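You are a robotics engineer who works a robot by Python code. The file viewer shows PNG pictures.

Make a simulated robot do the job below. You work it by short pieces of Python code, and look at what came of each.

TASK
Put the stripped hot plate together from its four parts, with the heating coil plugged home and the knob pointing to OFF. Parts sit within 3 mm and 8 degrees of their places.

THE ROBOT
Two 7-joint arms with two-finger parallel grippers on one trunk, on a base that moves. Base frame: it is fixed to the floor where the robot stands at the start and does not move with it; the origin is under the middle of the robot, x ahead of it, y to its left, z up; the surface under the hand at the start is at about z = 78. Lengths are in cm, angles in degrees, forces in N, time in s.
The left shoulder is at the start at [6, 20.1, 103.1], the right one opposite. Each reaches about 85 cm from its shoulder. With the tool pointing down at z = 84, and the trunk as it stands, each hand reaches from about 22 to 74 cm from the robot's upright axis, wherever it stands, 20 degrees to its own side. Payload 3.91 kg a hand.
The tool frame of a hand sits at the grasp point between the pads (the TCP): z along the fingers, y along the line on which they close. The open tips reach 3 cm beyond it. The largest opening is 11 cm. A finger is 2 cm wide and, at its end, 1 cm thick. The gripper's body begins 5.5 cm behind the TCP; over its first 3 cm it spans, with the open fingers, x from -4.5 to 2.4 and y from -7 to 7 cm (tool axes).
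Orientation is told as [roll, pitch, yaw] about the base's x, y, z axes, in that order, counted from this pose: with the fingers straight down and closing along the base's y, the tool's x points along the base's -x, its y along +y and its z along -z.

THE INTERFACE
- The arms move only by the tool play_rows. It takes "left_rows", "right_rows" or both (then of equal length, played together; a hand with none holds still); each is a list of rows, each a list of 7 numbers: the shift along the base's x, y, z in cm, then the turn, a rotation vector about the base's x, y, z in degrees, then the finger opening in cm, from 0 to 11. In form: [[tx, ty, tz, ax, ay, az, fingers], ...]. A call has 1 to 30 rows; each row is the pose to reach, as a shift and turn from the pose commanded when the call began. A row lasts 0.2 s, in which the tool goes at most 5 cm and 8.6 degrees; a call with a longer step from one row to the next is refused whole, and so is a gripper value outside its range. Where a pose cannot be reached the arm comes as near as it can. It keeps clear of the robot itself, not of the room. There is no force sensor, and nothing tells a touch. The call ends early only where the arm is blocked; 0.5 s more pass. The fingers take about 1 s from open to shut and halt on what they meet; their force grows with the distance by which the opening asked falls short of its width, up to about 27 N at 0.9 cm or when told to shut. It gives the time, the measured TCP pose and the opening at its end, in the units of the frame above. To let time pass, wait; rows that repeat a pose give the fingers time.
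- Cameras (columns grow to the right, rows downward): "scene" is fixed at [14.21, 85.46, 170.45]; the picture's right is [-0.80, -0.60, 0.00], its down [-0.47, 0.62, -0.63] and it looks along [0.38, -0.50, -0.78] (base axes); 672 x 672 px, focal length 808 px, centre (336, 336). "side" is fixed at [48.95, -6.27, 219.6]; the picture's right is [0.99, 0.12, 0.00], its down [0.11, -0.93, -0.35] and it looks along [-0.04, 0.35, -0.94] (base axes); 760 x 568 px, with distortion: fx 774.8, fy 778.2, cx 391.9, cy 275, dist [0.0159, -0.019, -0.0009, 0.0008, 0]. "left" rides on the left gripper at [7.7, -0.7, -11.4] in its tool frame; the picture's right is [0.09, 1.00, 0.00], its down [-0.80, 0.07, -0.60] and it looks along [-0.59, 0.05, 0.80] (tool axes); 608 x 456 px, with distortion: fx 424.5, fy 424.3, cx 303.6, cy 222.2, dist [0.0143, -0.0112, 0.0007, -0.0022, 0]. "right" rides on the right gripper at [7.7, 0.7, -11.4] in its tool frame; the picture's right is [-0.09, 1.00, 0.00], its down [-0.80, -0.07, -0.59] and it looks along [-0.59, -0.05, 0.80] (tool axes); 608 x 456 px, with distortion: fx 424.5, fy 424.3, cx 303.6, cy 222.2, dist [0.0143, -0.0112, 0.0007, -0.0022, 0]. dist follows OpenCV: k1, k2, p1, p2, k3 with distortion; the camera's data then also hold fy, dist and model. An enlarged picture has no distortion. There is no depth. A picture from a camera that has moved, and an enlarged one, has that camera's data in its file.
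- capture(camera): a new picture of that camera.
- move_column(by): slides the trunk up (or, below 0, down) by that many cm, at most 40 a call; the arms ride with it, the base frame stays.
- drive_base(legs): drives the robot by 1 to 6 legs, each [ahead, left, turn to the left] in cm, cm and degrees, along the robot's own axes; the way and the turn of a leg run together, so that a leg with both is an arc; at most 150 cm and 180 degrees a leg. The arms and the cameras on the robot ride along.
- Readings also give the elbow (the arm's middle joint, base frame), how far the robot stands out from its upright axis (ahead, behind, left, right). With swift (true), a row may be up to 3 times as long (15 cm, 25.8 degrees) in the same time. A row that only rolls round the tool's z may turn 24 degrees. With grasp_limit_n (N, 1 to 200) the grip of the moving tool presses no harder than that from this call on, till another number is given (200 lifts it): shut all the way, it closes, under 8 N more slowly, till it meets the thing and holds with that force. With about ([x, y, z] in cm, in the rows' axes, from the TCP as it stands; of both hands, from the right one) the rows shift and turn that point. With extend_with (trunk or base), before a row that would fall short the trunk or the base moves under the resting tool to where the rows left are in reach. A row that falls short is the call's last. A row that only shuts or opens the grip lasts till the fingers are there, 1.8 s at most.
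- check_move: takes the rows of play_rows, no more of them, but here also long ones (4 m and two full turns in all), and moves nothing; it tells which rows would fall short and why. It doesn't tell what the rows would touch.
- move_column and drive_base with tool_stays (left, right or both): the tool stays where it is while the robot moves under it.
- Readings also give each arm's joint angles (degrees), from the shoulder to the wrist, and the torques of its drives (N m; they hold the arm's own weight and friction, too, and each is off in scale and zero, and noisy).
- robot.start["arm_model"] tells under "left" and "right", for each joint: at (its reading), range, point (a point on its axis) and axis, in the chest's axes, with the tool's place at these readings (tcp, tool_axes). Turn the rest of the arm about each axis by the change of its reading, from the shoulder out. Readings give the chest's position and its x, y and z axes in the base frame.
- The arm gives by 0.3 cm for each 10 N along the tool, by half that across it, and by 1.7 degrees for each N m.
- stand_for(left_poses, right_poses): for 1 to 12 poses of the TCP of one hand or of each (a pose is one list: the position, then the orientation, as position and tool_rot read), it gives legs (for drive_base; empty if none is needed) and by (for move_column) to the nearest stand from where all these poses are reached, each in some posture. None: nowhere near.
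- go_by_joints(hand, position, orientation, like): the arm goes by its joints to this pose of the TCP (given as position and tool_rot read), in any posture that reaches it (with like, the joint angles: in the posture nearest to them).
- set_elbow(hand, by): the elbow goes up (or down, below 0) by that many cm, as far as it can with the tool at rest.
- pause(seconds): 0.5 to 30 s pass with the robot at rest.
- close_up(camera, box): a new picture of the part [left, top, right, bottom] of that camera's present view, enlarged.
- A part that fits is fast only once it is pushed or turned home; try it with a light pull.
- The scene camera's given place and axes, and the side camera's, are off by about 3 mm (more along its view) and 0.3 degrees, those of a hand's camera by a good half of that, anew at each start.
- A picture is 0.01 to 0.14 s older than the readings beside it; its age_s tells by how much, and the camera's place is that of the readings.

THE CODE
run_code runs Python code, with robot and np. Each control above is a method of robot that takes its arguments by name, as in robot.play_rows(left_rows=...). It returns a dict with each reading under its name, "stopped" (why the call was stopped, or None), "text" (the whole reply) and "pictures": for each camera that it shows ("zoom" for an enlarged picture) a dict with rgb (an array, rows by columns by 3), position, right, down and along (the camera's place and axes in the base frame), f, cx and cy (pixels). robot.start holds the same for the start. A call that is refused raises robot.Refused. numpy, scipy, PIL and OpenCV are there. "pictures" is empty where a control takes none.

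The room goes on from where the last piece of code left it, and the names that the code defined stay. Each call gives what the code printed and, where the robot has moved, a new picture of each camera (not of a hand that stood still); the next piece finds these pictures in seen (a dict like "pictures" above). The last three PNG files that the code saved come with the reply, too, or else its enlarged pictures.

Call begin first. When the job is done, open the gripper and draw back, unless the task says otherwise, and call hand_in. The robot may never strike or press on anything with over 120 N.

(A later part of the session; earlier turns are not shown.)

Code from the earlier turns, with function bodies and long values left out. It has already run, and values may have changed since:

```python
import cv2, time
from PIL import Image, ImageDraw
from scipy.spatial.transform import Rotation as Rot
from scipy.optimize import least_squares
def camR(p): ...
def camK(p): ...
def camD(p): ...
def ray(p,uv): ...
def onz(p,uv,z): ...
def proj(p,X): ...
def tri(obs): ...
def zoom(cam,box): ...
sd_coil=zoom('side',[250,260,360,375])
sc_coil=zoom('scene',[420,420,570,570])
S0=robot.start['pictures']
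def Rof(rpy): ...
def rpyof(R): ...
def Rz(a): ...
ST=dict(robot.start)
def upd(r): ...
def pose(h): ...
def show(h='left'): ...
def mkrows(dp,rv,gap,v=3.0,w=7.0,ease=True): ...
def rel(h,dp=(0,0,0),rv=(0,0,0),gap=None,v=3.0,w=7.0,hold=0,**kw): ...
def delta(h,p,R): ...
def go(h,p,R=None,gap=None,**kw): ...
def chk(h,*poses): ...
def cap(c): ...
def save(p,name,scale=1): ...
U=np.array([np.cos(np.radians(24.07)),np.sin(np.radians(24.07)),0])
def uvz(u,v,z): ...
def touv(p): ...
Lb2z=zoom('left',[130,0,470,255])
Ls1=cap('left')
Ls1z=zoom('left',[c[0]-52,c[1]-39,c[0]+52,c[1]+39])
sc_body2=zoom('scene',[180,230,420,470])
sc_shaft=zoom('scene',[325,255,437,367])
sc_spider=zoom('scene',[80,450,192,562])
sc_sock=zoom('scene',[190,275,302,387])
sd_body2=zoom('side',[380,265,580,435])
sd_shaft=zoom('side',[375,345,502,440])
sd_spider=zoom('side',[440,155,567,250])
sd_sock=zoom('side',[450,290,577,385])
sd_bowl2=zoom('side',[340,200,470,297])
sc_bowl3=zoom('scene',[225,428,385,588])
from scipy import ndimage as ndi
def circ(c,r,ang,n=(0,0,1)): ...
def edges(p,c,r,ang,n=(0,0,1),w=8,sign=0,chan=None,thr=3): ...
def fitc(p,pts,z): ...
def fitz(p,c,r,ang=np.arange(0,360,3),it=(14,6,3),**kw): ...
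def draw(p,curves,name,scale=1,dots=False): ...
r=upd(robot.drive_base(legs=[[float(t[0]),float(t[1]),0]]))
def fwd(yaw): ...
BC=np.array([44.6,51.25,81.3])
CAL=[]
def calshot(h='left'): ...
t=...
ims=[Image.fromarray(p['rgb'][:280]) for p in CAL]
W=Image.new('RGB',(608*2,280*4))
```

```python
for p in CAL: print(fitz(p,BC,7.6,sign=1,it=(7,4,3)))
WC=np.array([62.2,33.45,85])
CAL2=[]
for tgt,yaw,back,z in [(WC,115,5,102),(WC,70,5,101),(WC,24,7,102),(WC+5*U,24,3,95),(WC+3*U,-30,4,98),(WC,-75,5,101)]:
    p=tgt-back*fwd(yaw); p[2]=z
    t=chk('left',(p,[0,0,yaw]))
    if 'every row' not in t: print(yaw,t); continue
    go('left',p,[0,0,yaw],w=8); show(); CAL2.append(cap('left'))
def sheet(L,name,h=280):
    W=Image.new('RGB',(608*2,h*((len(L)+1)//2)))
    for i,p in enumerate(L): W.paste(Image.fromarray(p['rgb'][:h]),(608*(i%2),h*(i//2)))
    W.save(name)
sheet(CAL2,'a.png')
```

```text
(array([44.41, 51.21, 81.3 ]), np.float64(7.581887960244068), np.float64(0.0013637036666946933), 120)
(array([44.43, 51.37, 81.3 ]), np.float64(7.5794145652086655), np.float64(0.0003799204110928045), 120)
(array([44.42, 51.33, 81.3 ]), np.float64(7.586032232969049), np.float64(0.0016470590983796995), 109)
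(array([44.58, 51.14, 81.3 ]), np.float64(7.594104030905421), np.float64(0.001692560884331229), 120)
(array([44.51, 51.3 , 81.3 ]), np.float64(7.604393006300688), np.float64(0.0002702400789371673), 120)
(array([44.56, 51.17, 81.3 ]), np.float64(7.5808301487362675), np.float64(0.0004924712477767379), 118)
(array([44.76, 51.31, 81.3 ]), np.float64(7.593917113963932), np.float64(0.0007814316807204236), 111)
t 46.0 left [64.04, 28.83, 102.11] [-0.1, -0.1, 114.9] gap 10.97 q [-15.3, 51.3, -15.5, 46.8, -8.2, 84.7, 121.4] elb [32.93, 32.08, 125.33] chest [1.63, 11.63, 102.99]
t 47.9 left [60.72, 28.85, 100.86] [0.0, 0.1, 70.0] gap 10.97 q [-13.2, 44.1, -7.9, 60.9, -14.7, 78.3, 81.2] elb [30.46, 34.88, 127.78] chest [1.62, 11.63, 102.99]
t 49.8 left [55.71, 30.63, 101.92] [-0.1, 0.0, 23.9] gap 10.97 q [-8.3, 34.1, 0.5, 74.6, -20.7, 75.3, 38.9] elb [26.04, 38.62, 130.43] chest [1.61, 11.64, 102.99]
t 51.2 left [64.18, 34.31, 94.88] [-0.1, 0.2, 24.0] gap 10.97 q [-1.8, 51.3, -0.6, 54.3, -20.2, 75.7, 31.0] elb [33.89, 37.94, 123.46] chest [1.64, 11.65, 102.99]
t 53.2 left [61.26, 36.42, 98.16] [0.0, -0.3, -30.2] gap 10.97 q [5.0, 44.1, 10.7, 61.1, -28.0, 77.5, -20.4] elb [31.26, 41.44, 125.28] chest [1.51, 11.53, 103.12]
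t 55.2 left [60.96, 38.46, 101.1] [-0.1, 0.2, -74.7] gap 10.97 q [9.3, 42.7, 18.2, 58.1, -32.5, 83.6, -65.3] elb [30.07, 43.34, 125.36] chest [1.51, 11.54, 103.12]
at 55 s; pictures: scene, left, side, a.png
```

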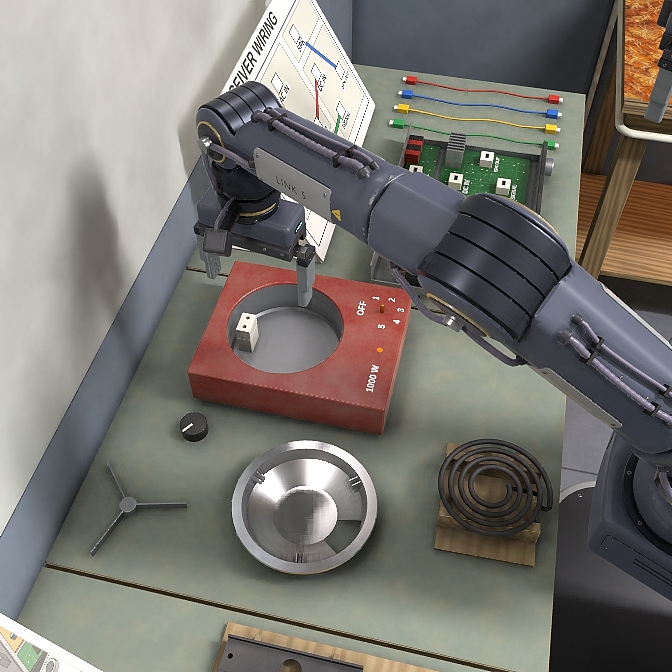

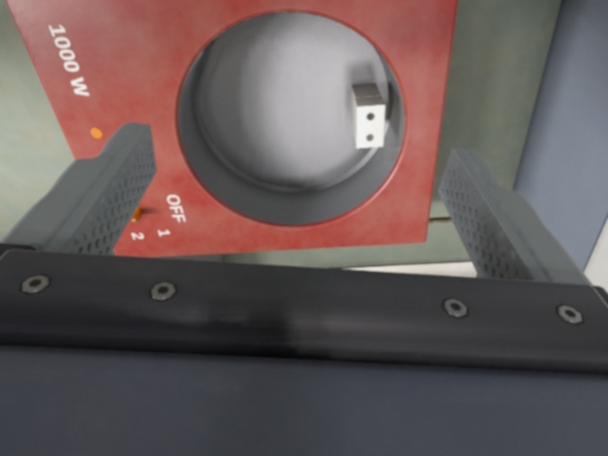

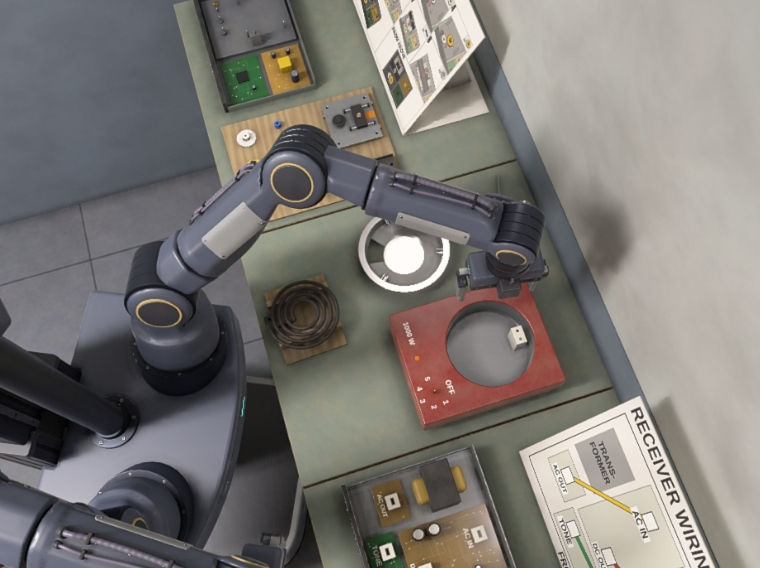

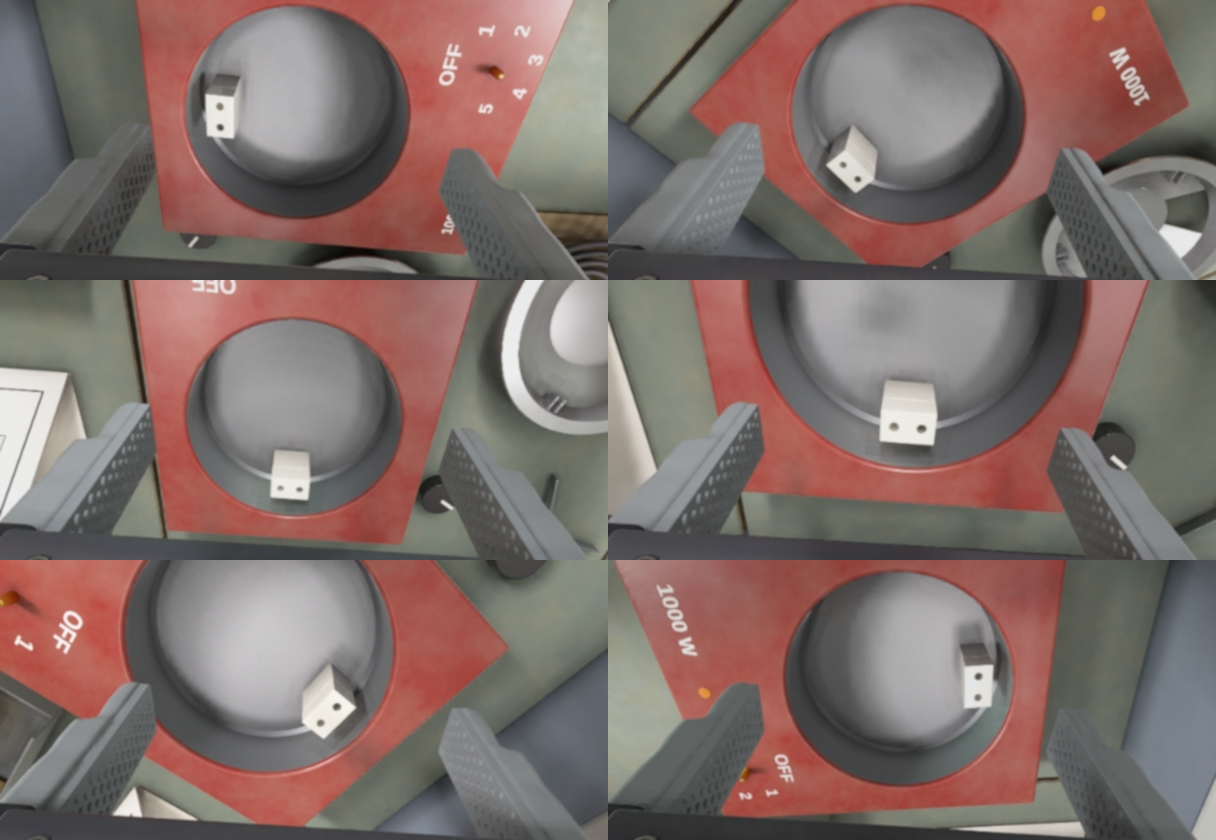

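```python
def blob(p,X,rad,dark=True,chan=None,search=0.0):
    im=p['rgb'].astype(float); g=im.mean(2) if chan is None else im@np.array(chan,float)
    if dark: g=-g
    c=proj(p,X); s=p['f']/np.linalg.norm(np.array(X)-p['position']); R=rad*s*1.5+1
    yy,xx=np.mgrid[:g.shape[0],:g.shape[1]]
    if not(R<c[0]<g.shape[1]-R and R<c[1]<g.shape[0]-R): return None
    for it in range(6):
        d=np.hypot(xx-c[0],yy-c[1]); m=d<R
        bg=np.median(g[(d>R*0.85)&m]); w=np.clip((g-bg),0,None)*m
        top=np.percentile(w[m],80); 
        if top<=0: return None
        w=np.clip(w/top-0.2,0,0.5)
        c=np.array([(w*xx).sum(),(w*yy).sum()])/w.sum()
    return c
H1=np.array([66.9,36.4,84.4]);H2=np.array([67.55,34.95,84.4]);LAMP=np.array([49.35,29.0,85.2])
PICS=[];OBS=[]
def addpic(p,cam):
    p['cam']=cam; PICS.append(p); return len(PICS)-1
for p in CAL:
    i=addpic(p,'left'); c,r_,e,n=fitz(p,BC,7.6,sign=1,it=(7,4,3)); OBS.append((i,'bowl',edges(p,c,r_,np.arange(0,360,12),w=3,sign=1)))
for p,cam in [(sd_bowl2,'side'),(sc_bowl3,'scene')]:
    i=addpic(p,cam); c,r_,e,n=fitz(p,BC,7.6,sign=1); OBS.append((i,'bowl',edges(p,c,r_,np.arange(0,360,12),w=3,sign=1)))
for k,p in enumerate(CAL2):
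    i=addpic(p,'left')
    c,r_,e,n=fitz(p,WC-[0,0,.15],7.9,sign=1,chan=(1,-1,0),it=(8,5,4)); print(k,c,r_,e,n)
    OBS.append((i,'well',edges(p,c,r_,np.arange(0,360,12),w=4,sign=1,chan=(1,-1,0))))
    for nm,X in (('h1',H1),('h2',H2)):
        q=blob(p,X,0.3); OBS.append((i,nm,q)); print(nm,q,onz(p,q,84.4))
    if k in(1,5):
        q=blob(p,LAMP,0.4,dark=False,chan=(0.5,1,-1.5)); OBS.append((i,'lamp',q)); print('lamp',q,onz(p,q,85.2))
for p,cam in [(sd_body2,'side'),(sc_body2,'scene')]:
    i=addpic(p,cam); c,r_,e,n=fitz(p,WC-[0,0,.15],7.9,sign=1,chan=(1,-1,0)); OBS.append((i,'well',edges(p,c,r_,np.arange(0,360,12),w=4,sign=1,chan=(1,-1,0))))
def addobs(p,cam,**kw):
    i=addpic(p,cam)
    for k,v in kw.items(): OBS.append((i,k,np.array(v,float)))
addobs(sd_sock,'side',h1=(403.5,243.5),h2=(422,292)); addobs(sc_sock,'scene',h1=(326.5,309),h2=(346.5,257))
addobs(sd_shaft,'side',lamp=(251.5,78.5),tip=(357,270.5)); addobs(sc_shaft,'scene',lamp=(328,569),tip=(345,301))
addobs(sd_spider,'side',hub=(360,297),a1=(343,107),a2=(555,388),a3=(183,401)); addobs(sc_spider,'scene',hub=(287,326),a1=(64,612),a2=(160,66),a3=(635,318))
addobs(sd_coil,'side',st1=(469,69),st2=(178,165)); addobs(sc_coil,'scene',st1=(63,575),st2=(512,654))
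addobs(Ls1z,'left',tip=(289,229))
addobs(Ls1,'left',lamp=blob(Ls1,LAMP,0.4,dark=False,chan=(0.5,1,-1.5)))
FE=dict(bowl=[*BC,7.6],well=[62.2,33.45,84.85,7.9],h1=H1,h2=H2,lamp=LAMP,tip=[53,23.3,86.5],hub=[62.76,63.83,79.28],a1=[61.7,70.88,79.32],a2=[69.4,61.2,79.35],a3=[57.18,59.35,79.23],st1=[29.52,45.39,78.33],st2=[18.83,40.1,78.37])
def corr(p,x,e=None):
    # x: shift (cam axes) and turn (cam axes, deg); e: reading error of the pose (base axes)
    R=camR(p); pos=np.array(p['position'],float)+x[:3]@R
    R=Rot.from_rotvec(x[3:],degrees=True).as_matrix().T@R
    if e is not None:
        Q=Rot.from_rotvec(e[3:],degrees=True).as_matrix(); tcp=pos+np.array([0,0,13.7])@R
        pos=tcp+Q@(pos-tcp)+e[:3]; R=R@Q.T
    q=dict(p); q.update(position=pos,right=R[0],down=R[1],along=R[2]); return q
CX={k:np.zeros(6) for k in('left','right','side','scene')}
def bundle():
    cams=list(CX); names=list(FE); hp=[i for i,p in enumerate(PICS) if p['cam'] in('left','right')]
    x0=np.concatenate([CX[c] for c in cams]+[np.array(FE[n],float) for n in names]+[np.zeros(6*len(hp))])
    def unpack(x):
        cx={c:x[6*i:6*i+6] for i,c in enumerate(cams)};k=24;fe={}
        for n in names: fe[n]=x[k:k+len(FE[n])];k+=len(FE[n])
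        return cx,fe,dict(zip(hp,x[k:].reshape(-1,6)))
    def f(x):
        cx,fe,pe=unpack(x); out=[]
        Q=[corr(p,cx[p['cam']],pe.get(i)) for i,p in enumerate(PICS)]
        for i,n,uv in OBS:
            F=fe[n]
            if len(F)==4:
                X=onz(Q[i],uv,F[2]); out.append((np.hypot(X[:,0]-F[0],X[:,1]-F[1])-F[3])/(0.02 if n=='bowl' else 0.06))
            else:
                s=np.linalg.norm(F-Q[i]['position'])/Q[i]['f']; out.append((proj(Q[i],F)-uv)*s/0.02)
        for c in cams: out.append(cx[c]/(np.array([.3,.3,.5,.3,.3,.3]) if c in('side','scene') else 0.17))
        for i in hp: out.append(pe[i]/np.array([.06,.06,.06,.12,.12,.12]))
        return np.concatenate(out)
    s=least_squares(f,x0,loss='soft_l1',f_scale=2,max_nfev=25)
    cx,fe,pe=unpack(s.x); CX.update(cx); FE.update(fe)
    C=np.linalg.inv(s.jac.T@s.jac); scx,sfe,_=unpack(np.sqrt(np.diag(C)))
    print('rms',np.sqrt(np.mean(s.fun**2)))
    for c in cams: print(c,cx[c],scx[c])
    for n in names: print(n,fe[n],sfe[n],touv(fe[n][:3]))
    print('pose errs rms',np.sqrt((np.array(list(pe.values()))**2).mean(0)))
t0=time.time();bundle();print(time.time()-t0)
```

```text
0 [62.25 33.42 84.85] 7.894403686116748 0.01359998438136012 120
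h1 [219.85 127.02] [67.01 36.39 84.4 ]
h2 [219.49 106.1 ] [67.65 34.94 84.4 ]
1 [62.07 33.38 84.85] 7.871213893031444 0.0006372537766328179 117
h1 [249.34 178.84] [66.8  36.36 84.4 ]
h2 [234.69 164.43] [67.44 34.92 84.4 ]
lamp [489.85  13.06] [49.43 28.97 85.2 ]
2 [62.03 33.27 84.85] 7.8999406703397765 0.0014731300142045711 120
h1 [299.05 209.19] [66.76 36.25 84.4 ]
h2 [279.99 207.84] [67.4 34.8 84.4]
3 [62.08 33.22 84.85] 7.83820101120446 0.00046183555079659655 70
h1 [313.18 148.42] [66.78 36.19 84.4 ]
h2 [285.61 146.26] [67.43 34.76 84.4 ]
4 [62.03 33.44 84.85] 7.845701432280252 0.00994763578523239 84
h1 [336.4  146.48] [66.74 36.41 84.4 ]
h2 [320.22 162.55] [67.37 34.98 84.4 ]
5 [61.99 33.62 84.85] 7.844499997090997 0.0009575007362485621 120
h1 [370.1  116.01] [66.69 36.63 84.4 ]
h2 [369.48 137.11] [67.34 35.18 84.4 ]
lamp [ 96.33 132.53] [49.36 29.22 85.2 ]
rms 0.444490806448722
left [ 0.09  0.07 -0.01  0.08 -0.12  0.22] [0.05 0.1  0.13 0.07 0.09 0.09]
right [-0. -0. -0.  0.  0.  0.] [0.17 0.17 0.17 0.17 0.17 0.17]
side [-0.02  0.09 -0.23  0.03 -0.02  0.13] [0.19 0.21 0.2  0.08 0.08 0.08]
scene [ 0.4   0.3   0.08  0.   -0.08  0.01] [0.16 0.16 0.16 0.08 0.09 0.07]
bowl [44.54 51.31 81.11  7.64] [0.03 0.03 0.17 0.01] [61.59 28.68 81.11]
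well [62.1  33.41 84.55  7.95] [0.03 0.03 0.17 0.01] [70.33  5.18 84.55]
h1 [66.91 36.41 84.03] [0.03 0.03 0.17] [75.95  5.96 84.03]
h2 [67.56 34.95 84.04] [0.03 0.03 0.17] [75.94  4.36 84.04]
lamp [49.27 29.03 84.87] [0.03 0.03 0.17] [56.83  6.41 84.87]
tip [52.9  23.31 86.2 ] [0.04 0.04 0.17] [57.81 -0.3  86.2 ]
hub [62.66 63.87 78.95] [0.04 0.04 0.18] [83.26 32.76 78.95]
a1 [61.6  70.94 79.  ] [0.05 0.05 0.18] [85.18 39.64 79.  ]
a2 [69.32 61.23 78.99] [0.05 0.04 0.18] [88.27 27.63 78.99]
a3 [57.05 59.38 78.93] [0.04 0.04 0.18] [76.31 30.95 78.93]
st1 [29.31 45.45 78.15] [0.04 0.04 0.17] [45.29 29.54 78.15]
st2 [18.6  40.17 78.22] [0.05 0.05 0.17] [33.36 29.09 78.22]
pose errs rms [0.06 0.04 0.04 0.07 0.04 0.03]
25.768638372421265
at 55 s; pictures: none, as the robot has not moved
```

```python
def C(p,cam=None):
    return corr(p,CX[cam or p['cam']])
def capc(cam):
    p=cap(cam); p['cam']=cam; q=C(p); q['raw']=p; return q
def zat(cam,X,half,ref=None):
    # enlarged picture about a point; half = half width in px of the full picture
    if ref is None: ref=C(S0[cam],cam) if cam in('side','scene') else capc(cam)
    c=proj(ref,X); H,W=ref['rgb'].shape[:2]; hy=half*H/W
    x=min(max(c[0],half),W-half); y=min(max(c[1],hy),H-hy)
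    p=zoom(cam,[x-half,y-hy,x+half,y+hy]); p['cam']=cam; q=C(p); q['raw']=p; return q
def fine(h,p,R=None,tol=0.06,n=3,**kw):
    go(h,p,R,**kw)
    for i in range(n):
        dp,rv=delta(h,p,R)
        if np.linalg.norm(dp)<tol and np.linalg.norm(rv)<0.25: break
        rel(h,dp,rv)
BC=np.array(FE['bowl'][:3]); WC=np.array([62.1,33.41,84.75])
gp=BC+8.2*fwd(64)
go('left',[55,48,100],[0,0,40],gap=3.5,w=8)
print(chk('left',(gp+[0,0,10],[0,0,154]),(gp+[0,0,2.3],[0,0,154])))
go('left',gp+[0,0,12],[0,0,154],w=8); fine('left',gp+[0,0,5.5],[0,0,154]); show()
a=zat('scene',gp+[0,0,1.5],56); b=zat('side',gp+[0,0,1.5],63)
def tipbox(h='left',d=3.0):
    p,R=pose(h); g=ST[h+'_finger_gap']/2; out=[]
    for s in(1,-1):
        out.append(np.array([p+R@np.array([x,s*y,d]) for x,y in[(1,g),(1,g+1),(-1,g+1),(-1,g),(1,g)]]))
    return out
draw(a,tipbox(),'a.png'); draw(b,tipbox(),'b.png'); c=capc('left'); draw(c,tipbox()+[circ(BC,7.64,np.arange(0,361,5))],'c.png',scale=2)
```

```text
every row is in reach
off by 0.49271076745993875 t: 62.5
left_position: [48.09, 58.77, 92.63]
left_tool_rot: [0.0, 0.2, 153.7]
left_finger_gap: 3.44
left_joint angles: [11.0, 31.5, -27.4, 80.4, -3.0, 59.7, 121.9]
left_joint torques: [-4.57, -14.34, 0.64, -5.06, -0.03, -0.01, 0.05]
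left_elbow: [25.01, 44.65, 129.03]
right_position: [33.13, -11.05, 112.26]
right_tool_rot: [-0.2, 0.2, -0.5]
right_finger_gap: 11.0
right_joint angles: [71.8, -26.8, 6
t 65.4 left [48.16, 58.67, 86.69] [-0.2, 0.2, 154.2] gap 3.44 q [13.7, 37.1, -26.8, 83.0, -0.9, 51.2, 121.1] elb [27.41, 45.24, 126.57] chest [1.62, 11.54, 102.93]
at 65 s; pictures: scene, left, side, a.png, b.png, c.png
```

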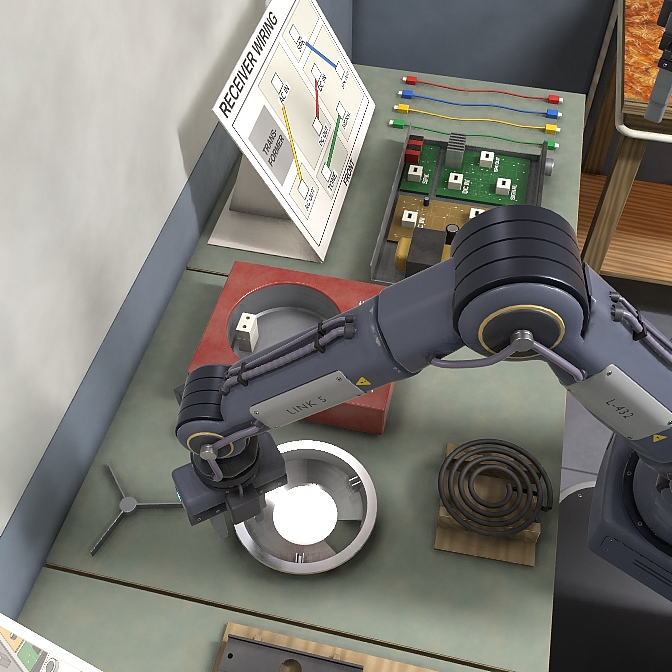

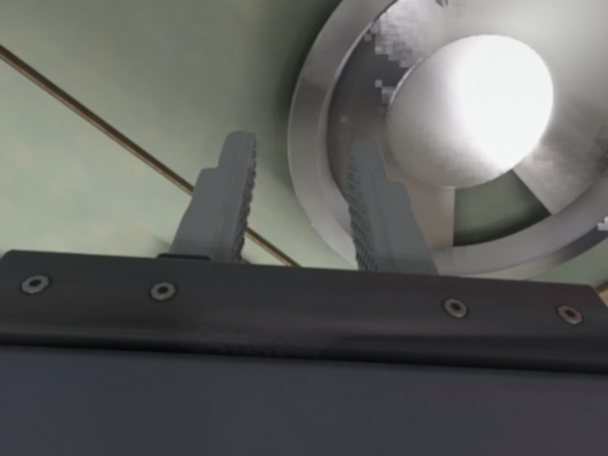

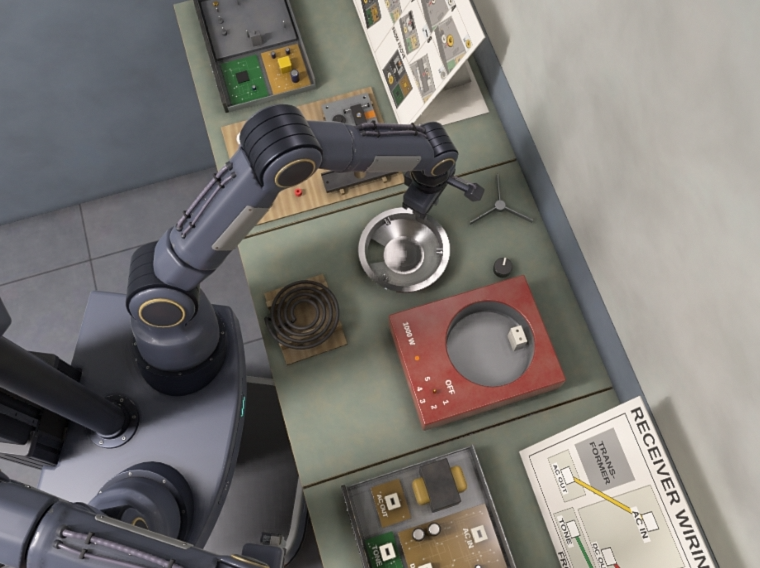

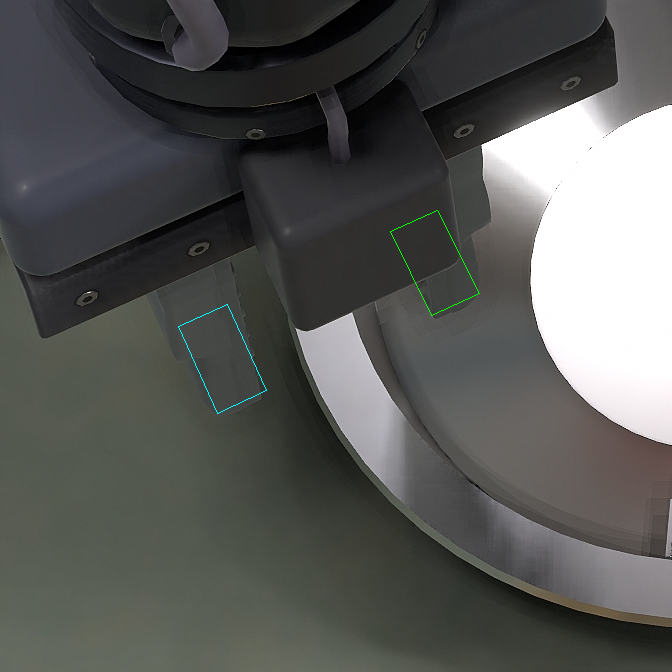

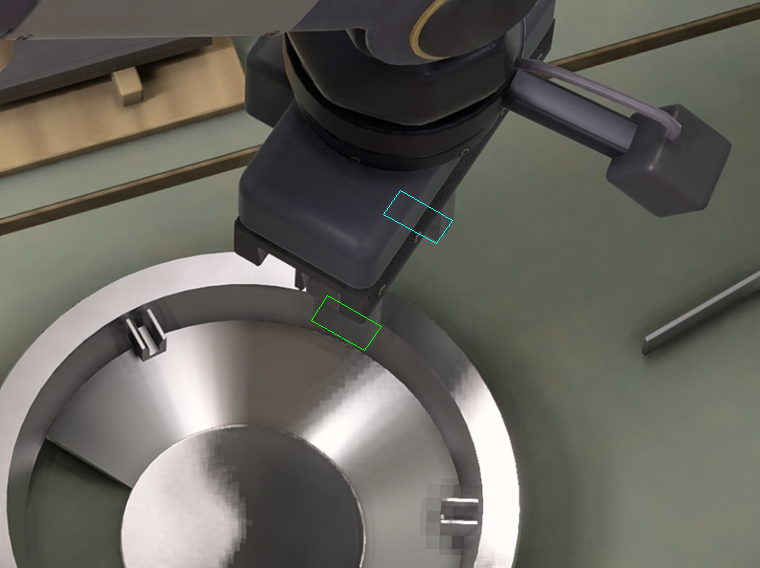

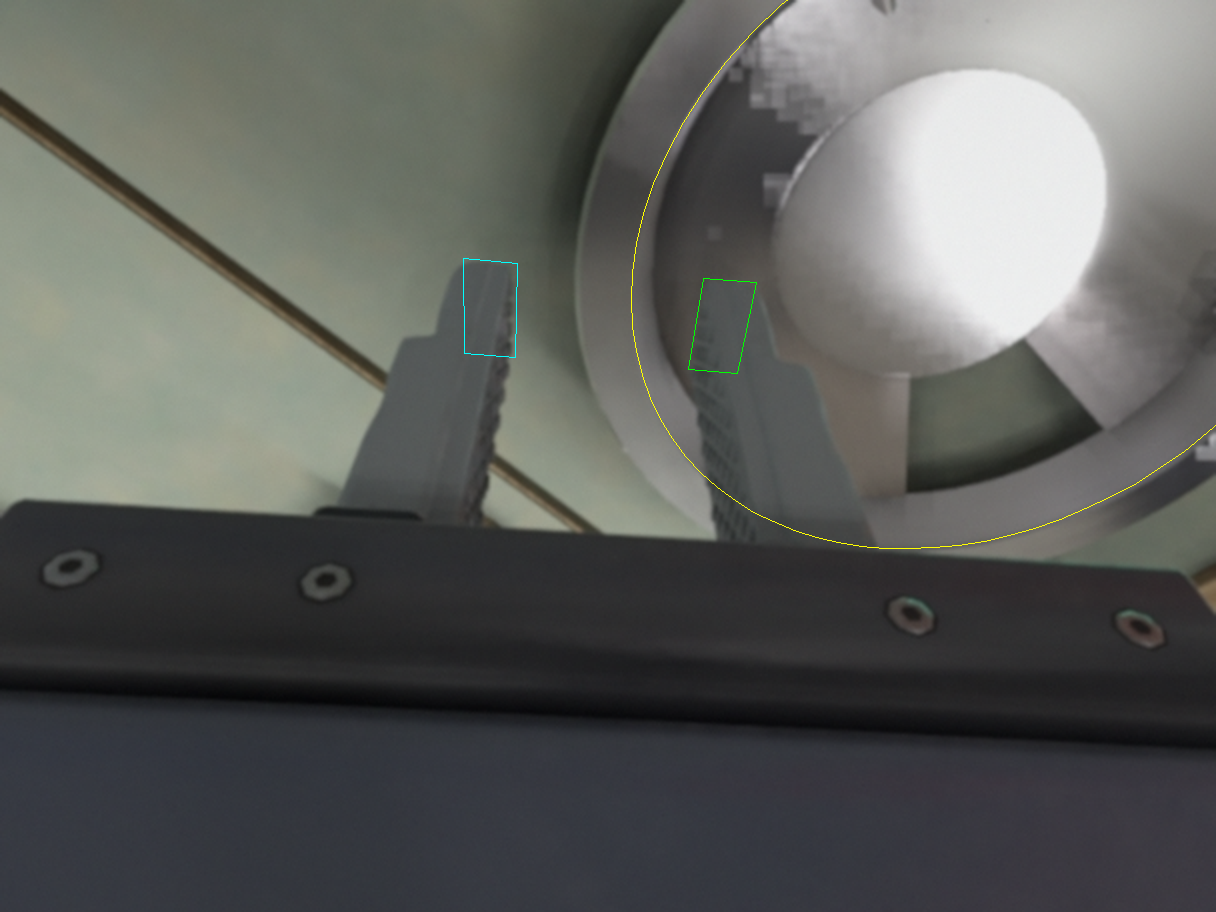

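```python
A=np.arange(0,361,3)
cs=[circ(BC,7.64,A),circ(BC,8.8,A),circ(BC-[0,0,3.1],3.95,A),circ(BC-[0,0,1.7],7.64,A)]
draw(c,cs,'c.png',scale=2,dots=True); draw(a,cs,'a.png',dots=True); draw(b,cs,'b.png',dots=True)
print(c['position'],c['along'],c['raw']['position'])
```

```text
[55.32 55.88 98.27] [-0.55  0.21 -0.81] [55.4  55.95 98.22]
at 65 s; pictures: c.png, a.png, b.png
```

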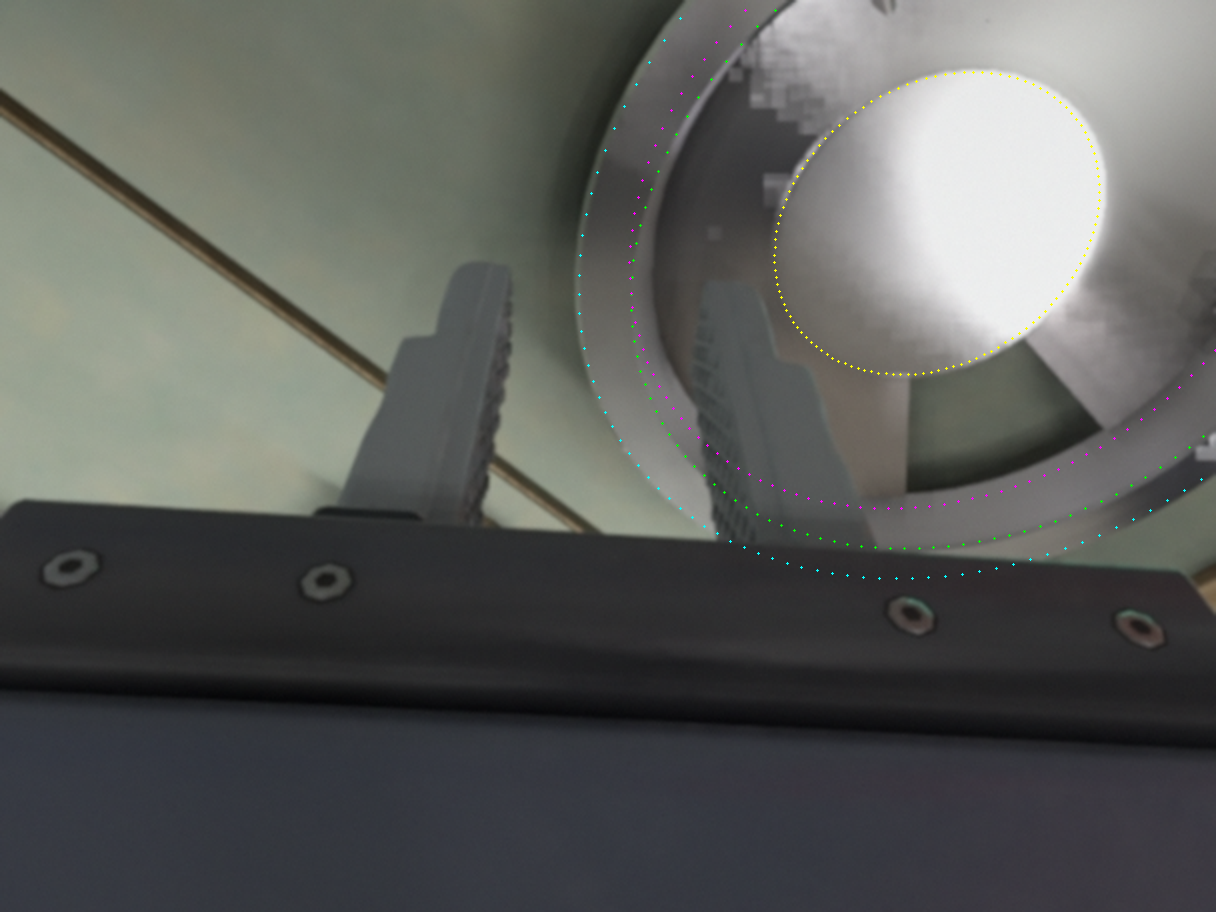

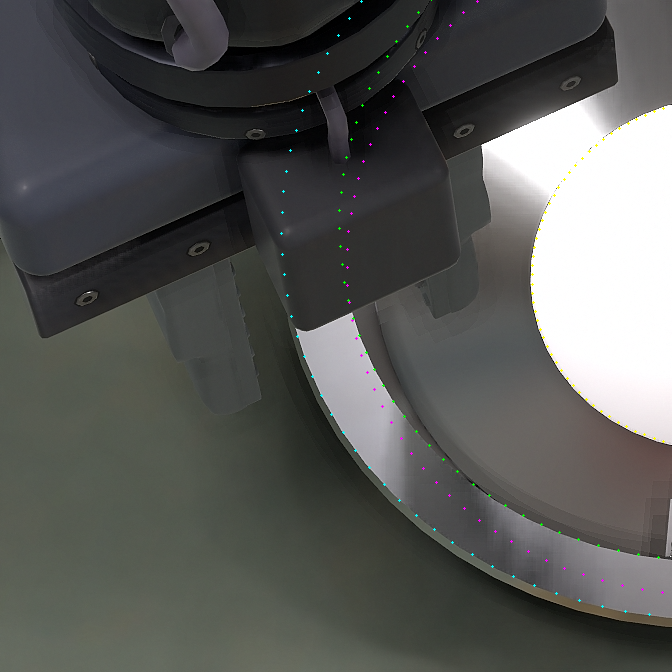

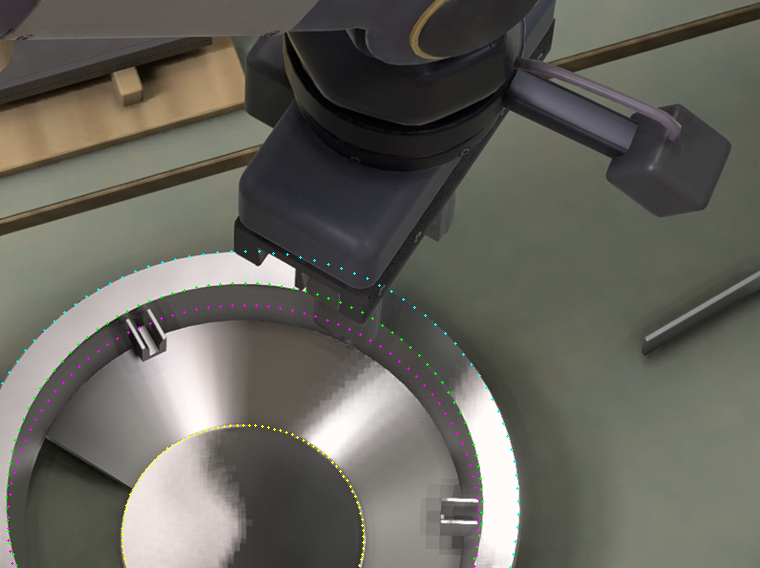

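```python
def pol(X,c): 
    d=np.atleast_2d(X)-c; return np.c_[np.hypot(d[:,0],d[:,1]),np.degrees(np.arctan2(d[:,1],d[:,0]))%360,np.atleast_2d(X)[:,2]].squeeze()
sb=C(sd_bowl2,'side'); cb=C(sc_bowl3,'scene')
for z in (79.0,79.2,79.4,79.6):
    print(z,pol(onz(sb,[(375,112),(161,310),(582,280)],z),BC)[:,0],pol(onz(cb,[(338,129),(92,350),(579,330)],z),BC)[:,0],pol(onz(c,[(327,135),(453,246)],z),BC)[:,0])
for n,o in dict(
 w1=[(sb,(264,274)),(cb,(413,470))],w2=[(sb,(258,359)),(cb,(470,387))],
 s1a=[(sb,(564,285)),(cb,(151,220))],s1b=[(sb,(564,306)),(cb,(167,202))],s1c=[(sb,(600,287)),(cb,(119,203))],s1d=[(sb,(599,308)),(cb,(135,184))],
 s2a=[(sb,(274,139)),(cb,(329,525))],s2b=[(sb,(295,128)),(cb,(302,524))],s3a=[(sb,(260,433)),(cb,(533,240))],s3b=[(sb,(280,445)),(cb,(521,221))]).items():
    X,e=tri(o); print(n,pol(X,BC),np.array(e))
print(pol(onz(sb,[(182,224),(177,372)],79.3),BC))
print(pol(onz(cb,(330,614),80.85),BC),pol(onz(cb,(330,614),80.95),BC))
```

```text
79.0 [7.29 7.11 7.14] [7.37 7.16 7.19] [7.04 7.4 ]
79.2 [7.19 7.1  7.11] [7.26 7.14 7.18] [7.04 7.23]
79.4 [7.1  7.09 7.09] [7.14 7.11 7.16] [7.05 7.06]
79.6 [7.01 7.09 7.07] [7.02 7.09 7.15] [7.06 6.89]
w1 [  4.05 161.47  77.97] [0.01 0.01]
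w2 [  4.06 206.4   77.99] [0.04 0.04]
s1a [ 6.32  7.09 80.95] [0.01 0.01]
s1b [ 6.33  0.3  80.92] [0.03 0.03]
s1c [ 7.51  6.77 80.84] [0.02 0.02]
s1d [ 7.49  0.93 80.86] [0.02 0.02]
s2a [  6.33 127.69  80.91] [0.03 0.03]
s2b [  6.35 120.67  80.94] [0. 0.]
s3a [  6.35 240.64  80.88] [0.02 0.02]
s3b [  6.34 247.49  80.8 ] [0.01 0.01]
[[  7.08 161.53  79.3 ]
 [  6.96 206.52  79.3 ]]
[  8.87 127.91  80.85] [  8.91 127.94  80.95]
at 65 s; pictures: none, as the robot has not moved
```

```python
Rg=Rof([15,0,154]); rad=fwd(64)
E=BC+7.64*rad; tz=Rg[:,2]; ty=Rg[:,1]
T=E+0.55*tz-0.565*ty; Pg=T-3*tz; print(Pg)
go('left',Pg-2.5*tz,Rg,gap=2.6); fine('left',Pg,Rg,v=1.0); show()
a=zat('scene',T,56); draw(a,tipbox(),'a.png')
r=rel('left',gap=0,hold=2); show()
c=capc('left'); draw(c,cs,'c.png',scale=2,dots=True)
```

```text
[48.4  59.24 83.33]
t 69.8 left [48.52, 59.32, 83.29] [15.2, 0.2, 154.2] gap 2.55 q [24.2, 47.2, -21.4, 67.7, 7.3, 68.3, 113.6] elb [30.18, 49.05, 121.26] chest [1.64, 11.55, 102.93]
t 70.9 left [48.53, 59.35, 83.28] [15.4, 0.0, 154.2] gap 0.0 q [24.2, 47.3, -21.4, 67.5, 7.3, 68.4, 113.7] elb [30.38, 48.7, 121.04] chest [1.63, 11.56, 102.93]
at 71 s; pictures: scene, left, side, a.png, c.png
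```

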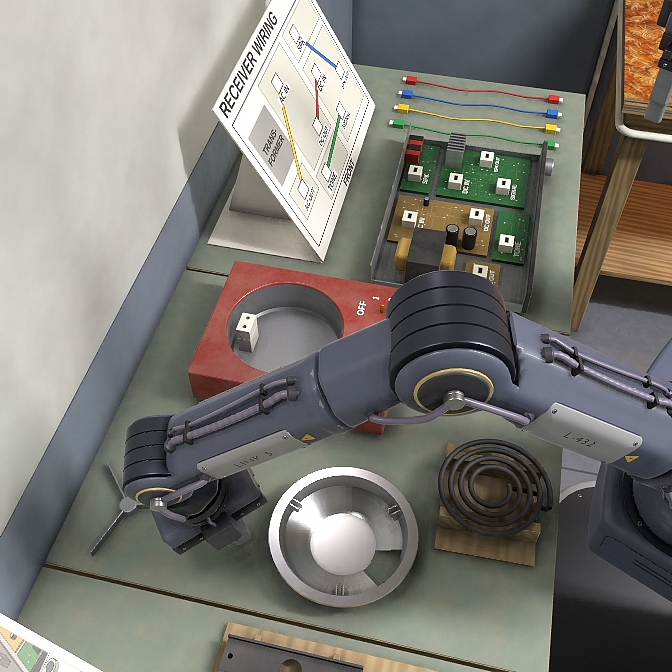

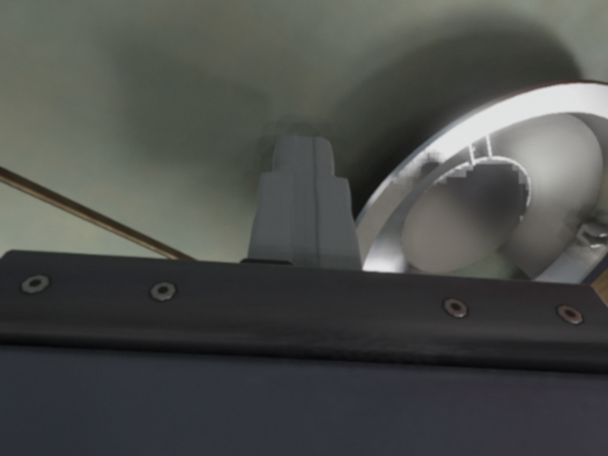

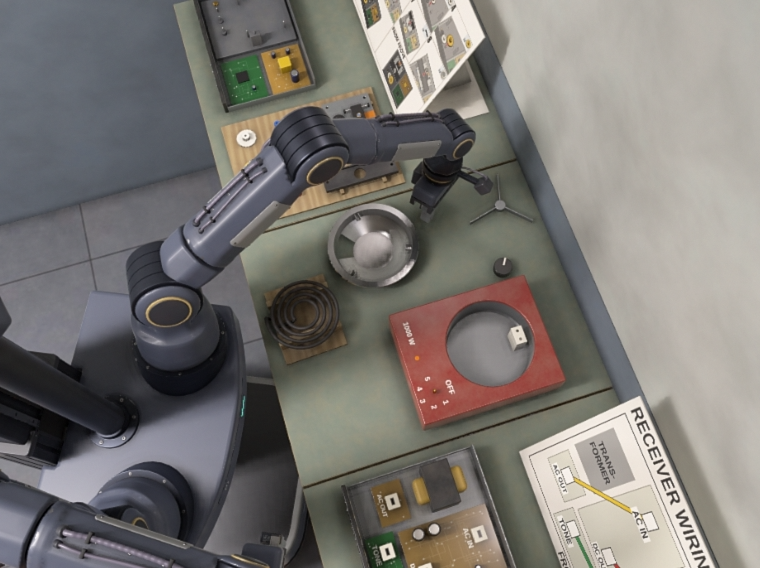

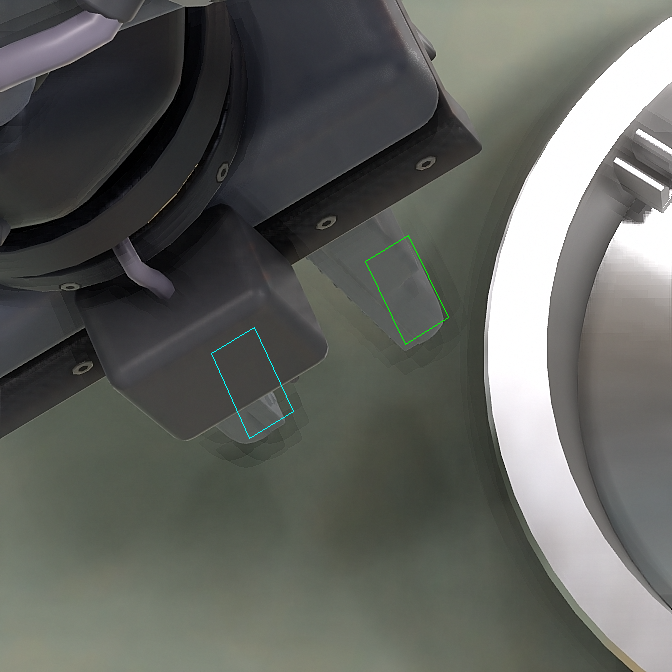

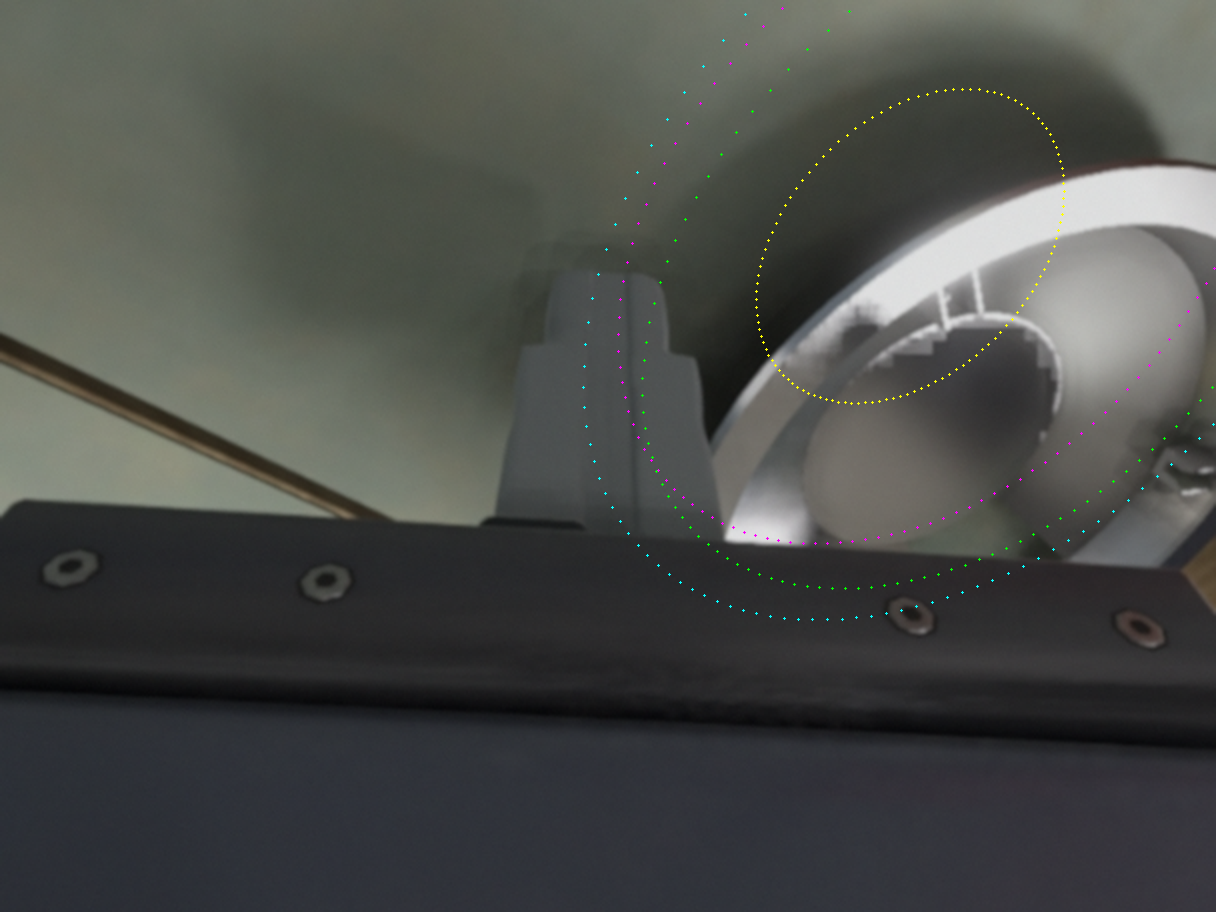

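```python
print(r['text'])
rel('left',[0,0,8]); show()
a=zat('scene',BC+[-6,0.6,0],85); b=zat('side',BC+[-6,0.6,0],75)
save(a,'a.png'); save(b,'b.png')
```

```text
t: 70.9
left_position: [48.53, 59.35, 83.28]
left_tool_rot: [15.4, 0.0, 154.2]
left_finger_gap: 0.0
left_joint angles: [24.2, 47.3, -21.4, 67.5, 7.3, 68.4, 113.7]
left_joint torques: [-4.98, -17.96, 0.61, -4.6, 0.16, 0.32, 0.05]
left_elbow: [30.38, 48.7, 121.04]
right_position: [33.13, -11.03, 112.27]
right_tool_rot: [-0.2, 0.2, -0.5]
right_finger_gap: 11.0
right_joint angles: [71.8, -26.8, 63.7, 105.6, 4.1, 83.4, -10.3]
right_joint torques: [-1.47, -1.27, -0.69, -6.64, -0.2, 0.04, -0.01]
right_elbow: [2.56, -5.14, 136.66]
left joints allow a turn about the tool's z of: [320.0, -80.0]
trunk travel left (down, up): [-47.5, 11.5]
robot x, y, heading: [1.35, 11.66, -0.7]
stands out: [58.1, 28.7, 59.1, 29.3]
chest position: [1.63, 11.56, 102.93]
chest axes: [[1.0, -0.0065, -0.0015], [0.0065, 1.0, -0.0009], [0.0015, 0.0009, 1.0]]
t 72.1 left [48.32, 59.42, 91.37] [15.3, 0.2, 154.2] gap 0.0 q [21.8, 39.4, -21.0, 66.2, 4.5, 77.4, 116.3] elb [27.53, 47.46, 124.45] chest [1.61, 11.54, 102.97]
at 72 s; pictures: scene, left, side, a.png, b.png
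```

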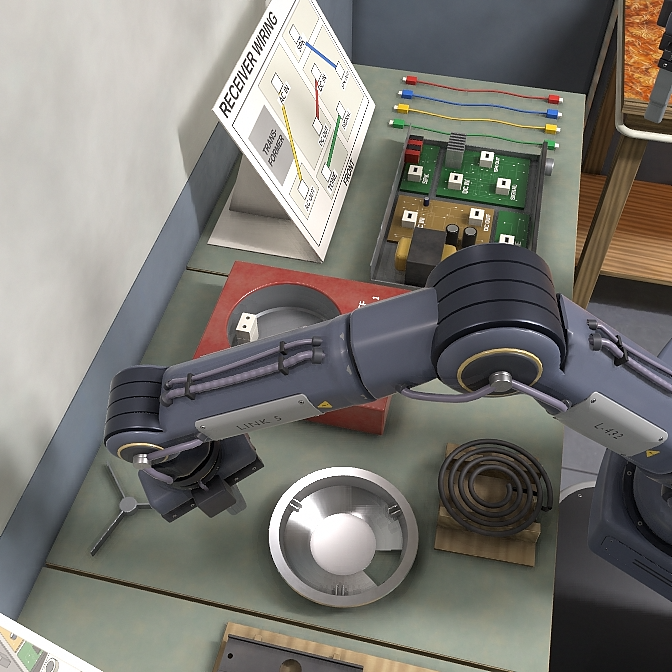

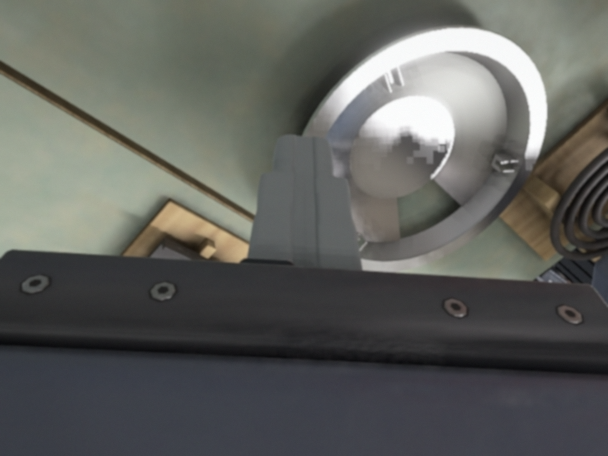

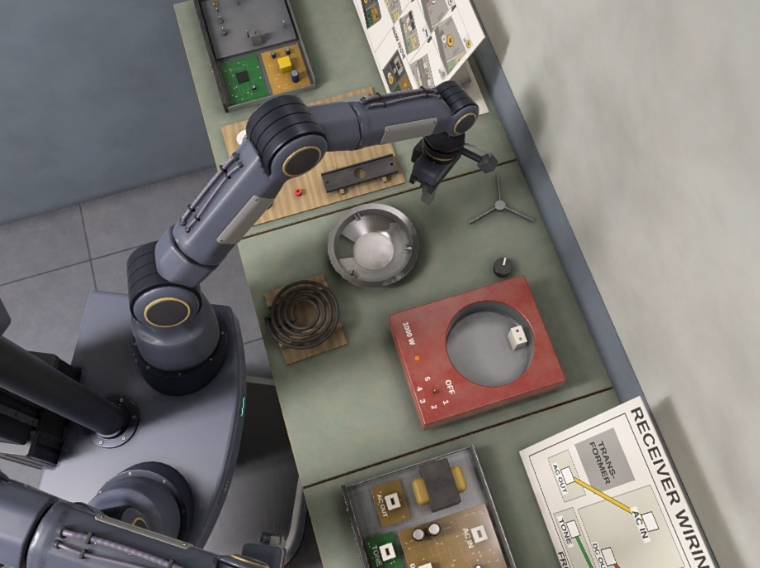

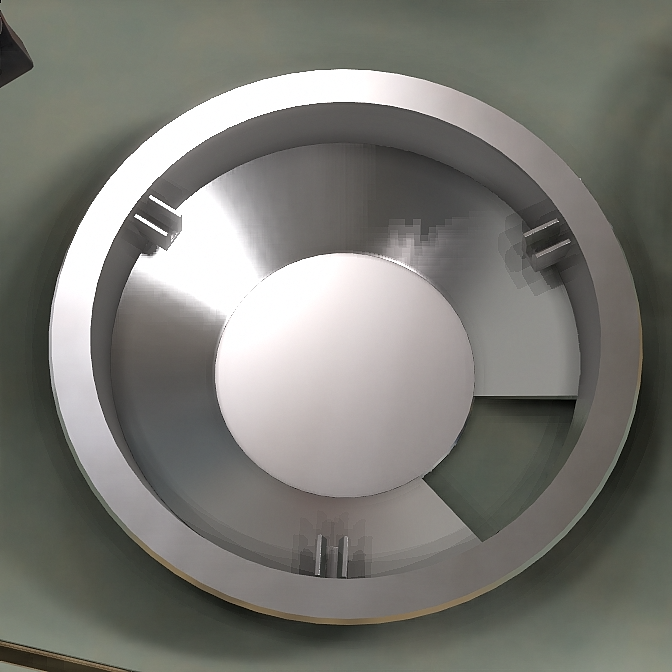

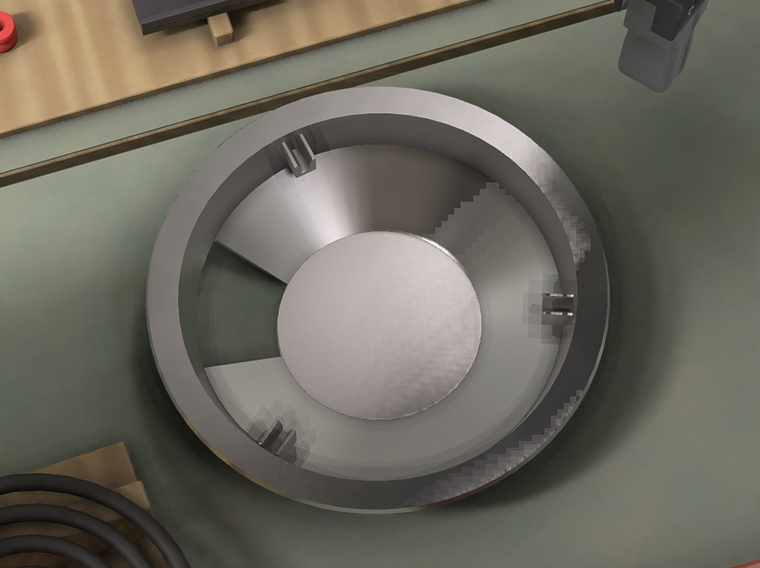

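```python
g0=onz(b,(378,297),81.11); print(g0)
ca=fitz(a,g0,7.64,sign=1,it=(12,6,3)); cb_=fitz(b,g0,7.64,sign=1,it=(12,6,3)); print(ca,cb_)
BC2=(ca[0]+cb_[0])/2
for n,o in dict(w1=[(b,(286,283)),(a,(422,477))],w2=[(b,(281,357)),(a,(474,396))]).items():
    X,e=tri(o); print(n,pol(X,BC2),np.array(e))
print(pol(onz(a,[(483,543),(578,396)],79.3),BC2),pol(onz(b,[(215,239),(204,367)],79.3),BC2))
```

```text
[38.52 51.38 81.11]
(array([38.48, 51.53, 81.11]), np.float64(7.646061153203366), np.float64(0.0003386067346120569), 115) (array([38.48, 51.53, 81.11]), np.float64(7.645440130256377), np.float64(0.0009417636738451307), 83)
w1 [  4.07 161.38  78.04] [0.02 0.02]
w2 [  4.04 206.22  77.97] [0.01 0.01]
[[  7.14 161.3   79.3 ]
 [  7.15 206.2   79.3 ]] [[  7.1  160.95  79.3 ]
 [  7.1  205.6   79.3 ]]
at 72 s; pictures: none, as the robot has not moved
```

```python
BC=BC2.copy(); WIN=183.7
def bowlcheck(X=None):
    X=BC if X is None else X
    a=zat('scene',X,85); return fitz(a,X,7.64,sign=1,it=(12,6,3)),a
Rg=Rof([15,0,WIN-30]); rad=fwd(WIN-120)
E=BC+7.64*rad; tz=Rg[:,2]; ty=Rg[:,1]
T=E+0.55*tz-0.565*ty; Pg=T-3*tz; print(Pg)
go('left',Pg-5*tz,Rg,gap=2.8); fine('left',Pg-2*tz,Rg,v=1.0); show()
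res,a=bowlcheck(); print(res)
if np.linalg.norm(res[0]-BC)<0.15 and res[3]>40:
    go('left',Pg-1*tz,Rg,v=0.5); go('left',Pg,Rg,v=0.5); show()
    res,a=bowlcheck(); print(res)
draw(a,tipbox(),'a.png')
cs=[circ(BC,7.64,A),circ(BC,8.8,A),circ(BC-[0,0,3.1],4.03,A)]
c=capc('left'); draw(c,cs,'c.png',scale=2,dots=True)
```

```text
[42.38 59.44 83.33]
t 76.5 left [42.45, 59.98, 85.26] [14.9, -0.2, 153.8] gap 2.8 q [25.6, 38.1, -22.1, 79.9, 4.4, 64.4, 110.0] elb [26.4, 48.87, 124.98] chest [1.61, 11.56, 102.97]
(array([38.48, 51.53, 81.11]), np.float64(7.646903897365138), np.float64(0.0007749234283891404), 96)
t 78.8 left [42.38, 59.51, 83.36] [15.3, 0.1, 153.7] gap 2.8 q [26.2, 39.6, -21.6, 81.5, 5.3, 61.4, 109.3] elb [27.12, 49.5, 124.36] chest [1.62, 11.56, 102.97]
(array([38.48, 51.53, 81.11]), np.float64(7.64604112084771), np.float64(0.001712089259702232), 81)
at 79 s; pictures: scene, left, side, a.png, c.png
```

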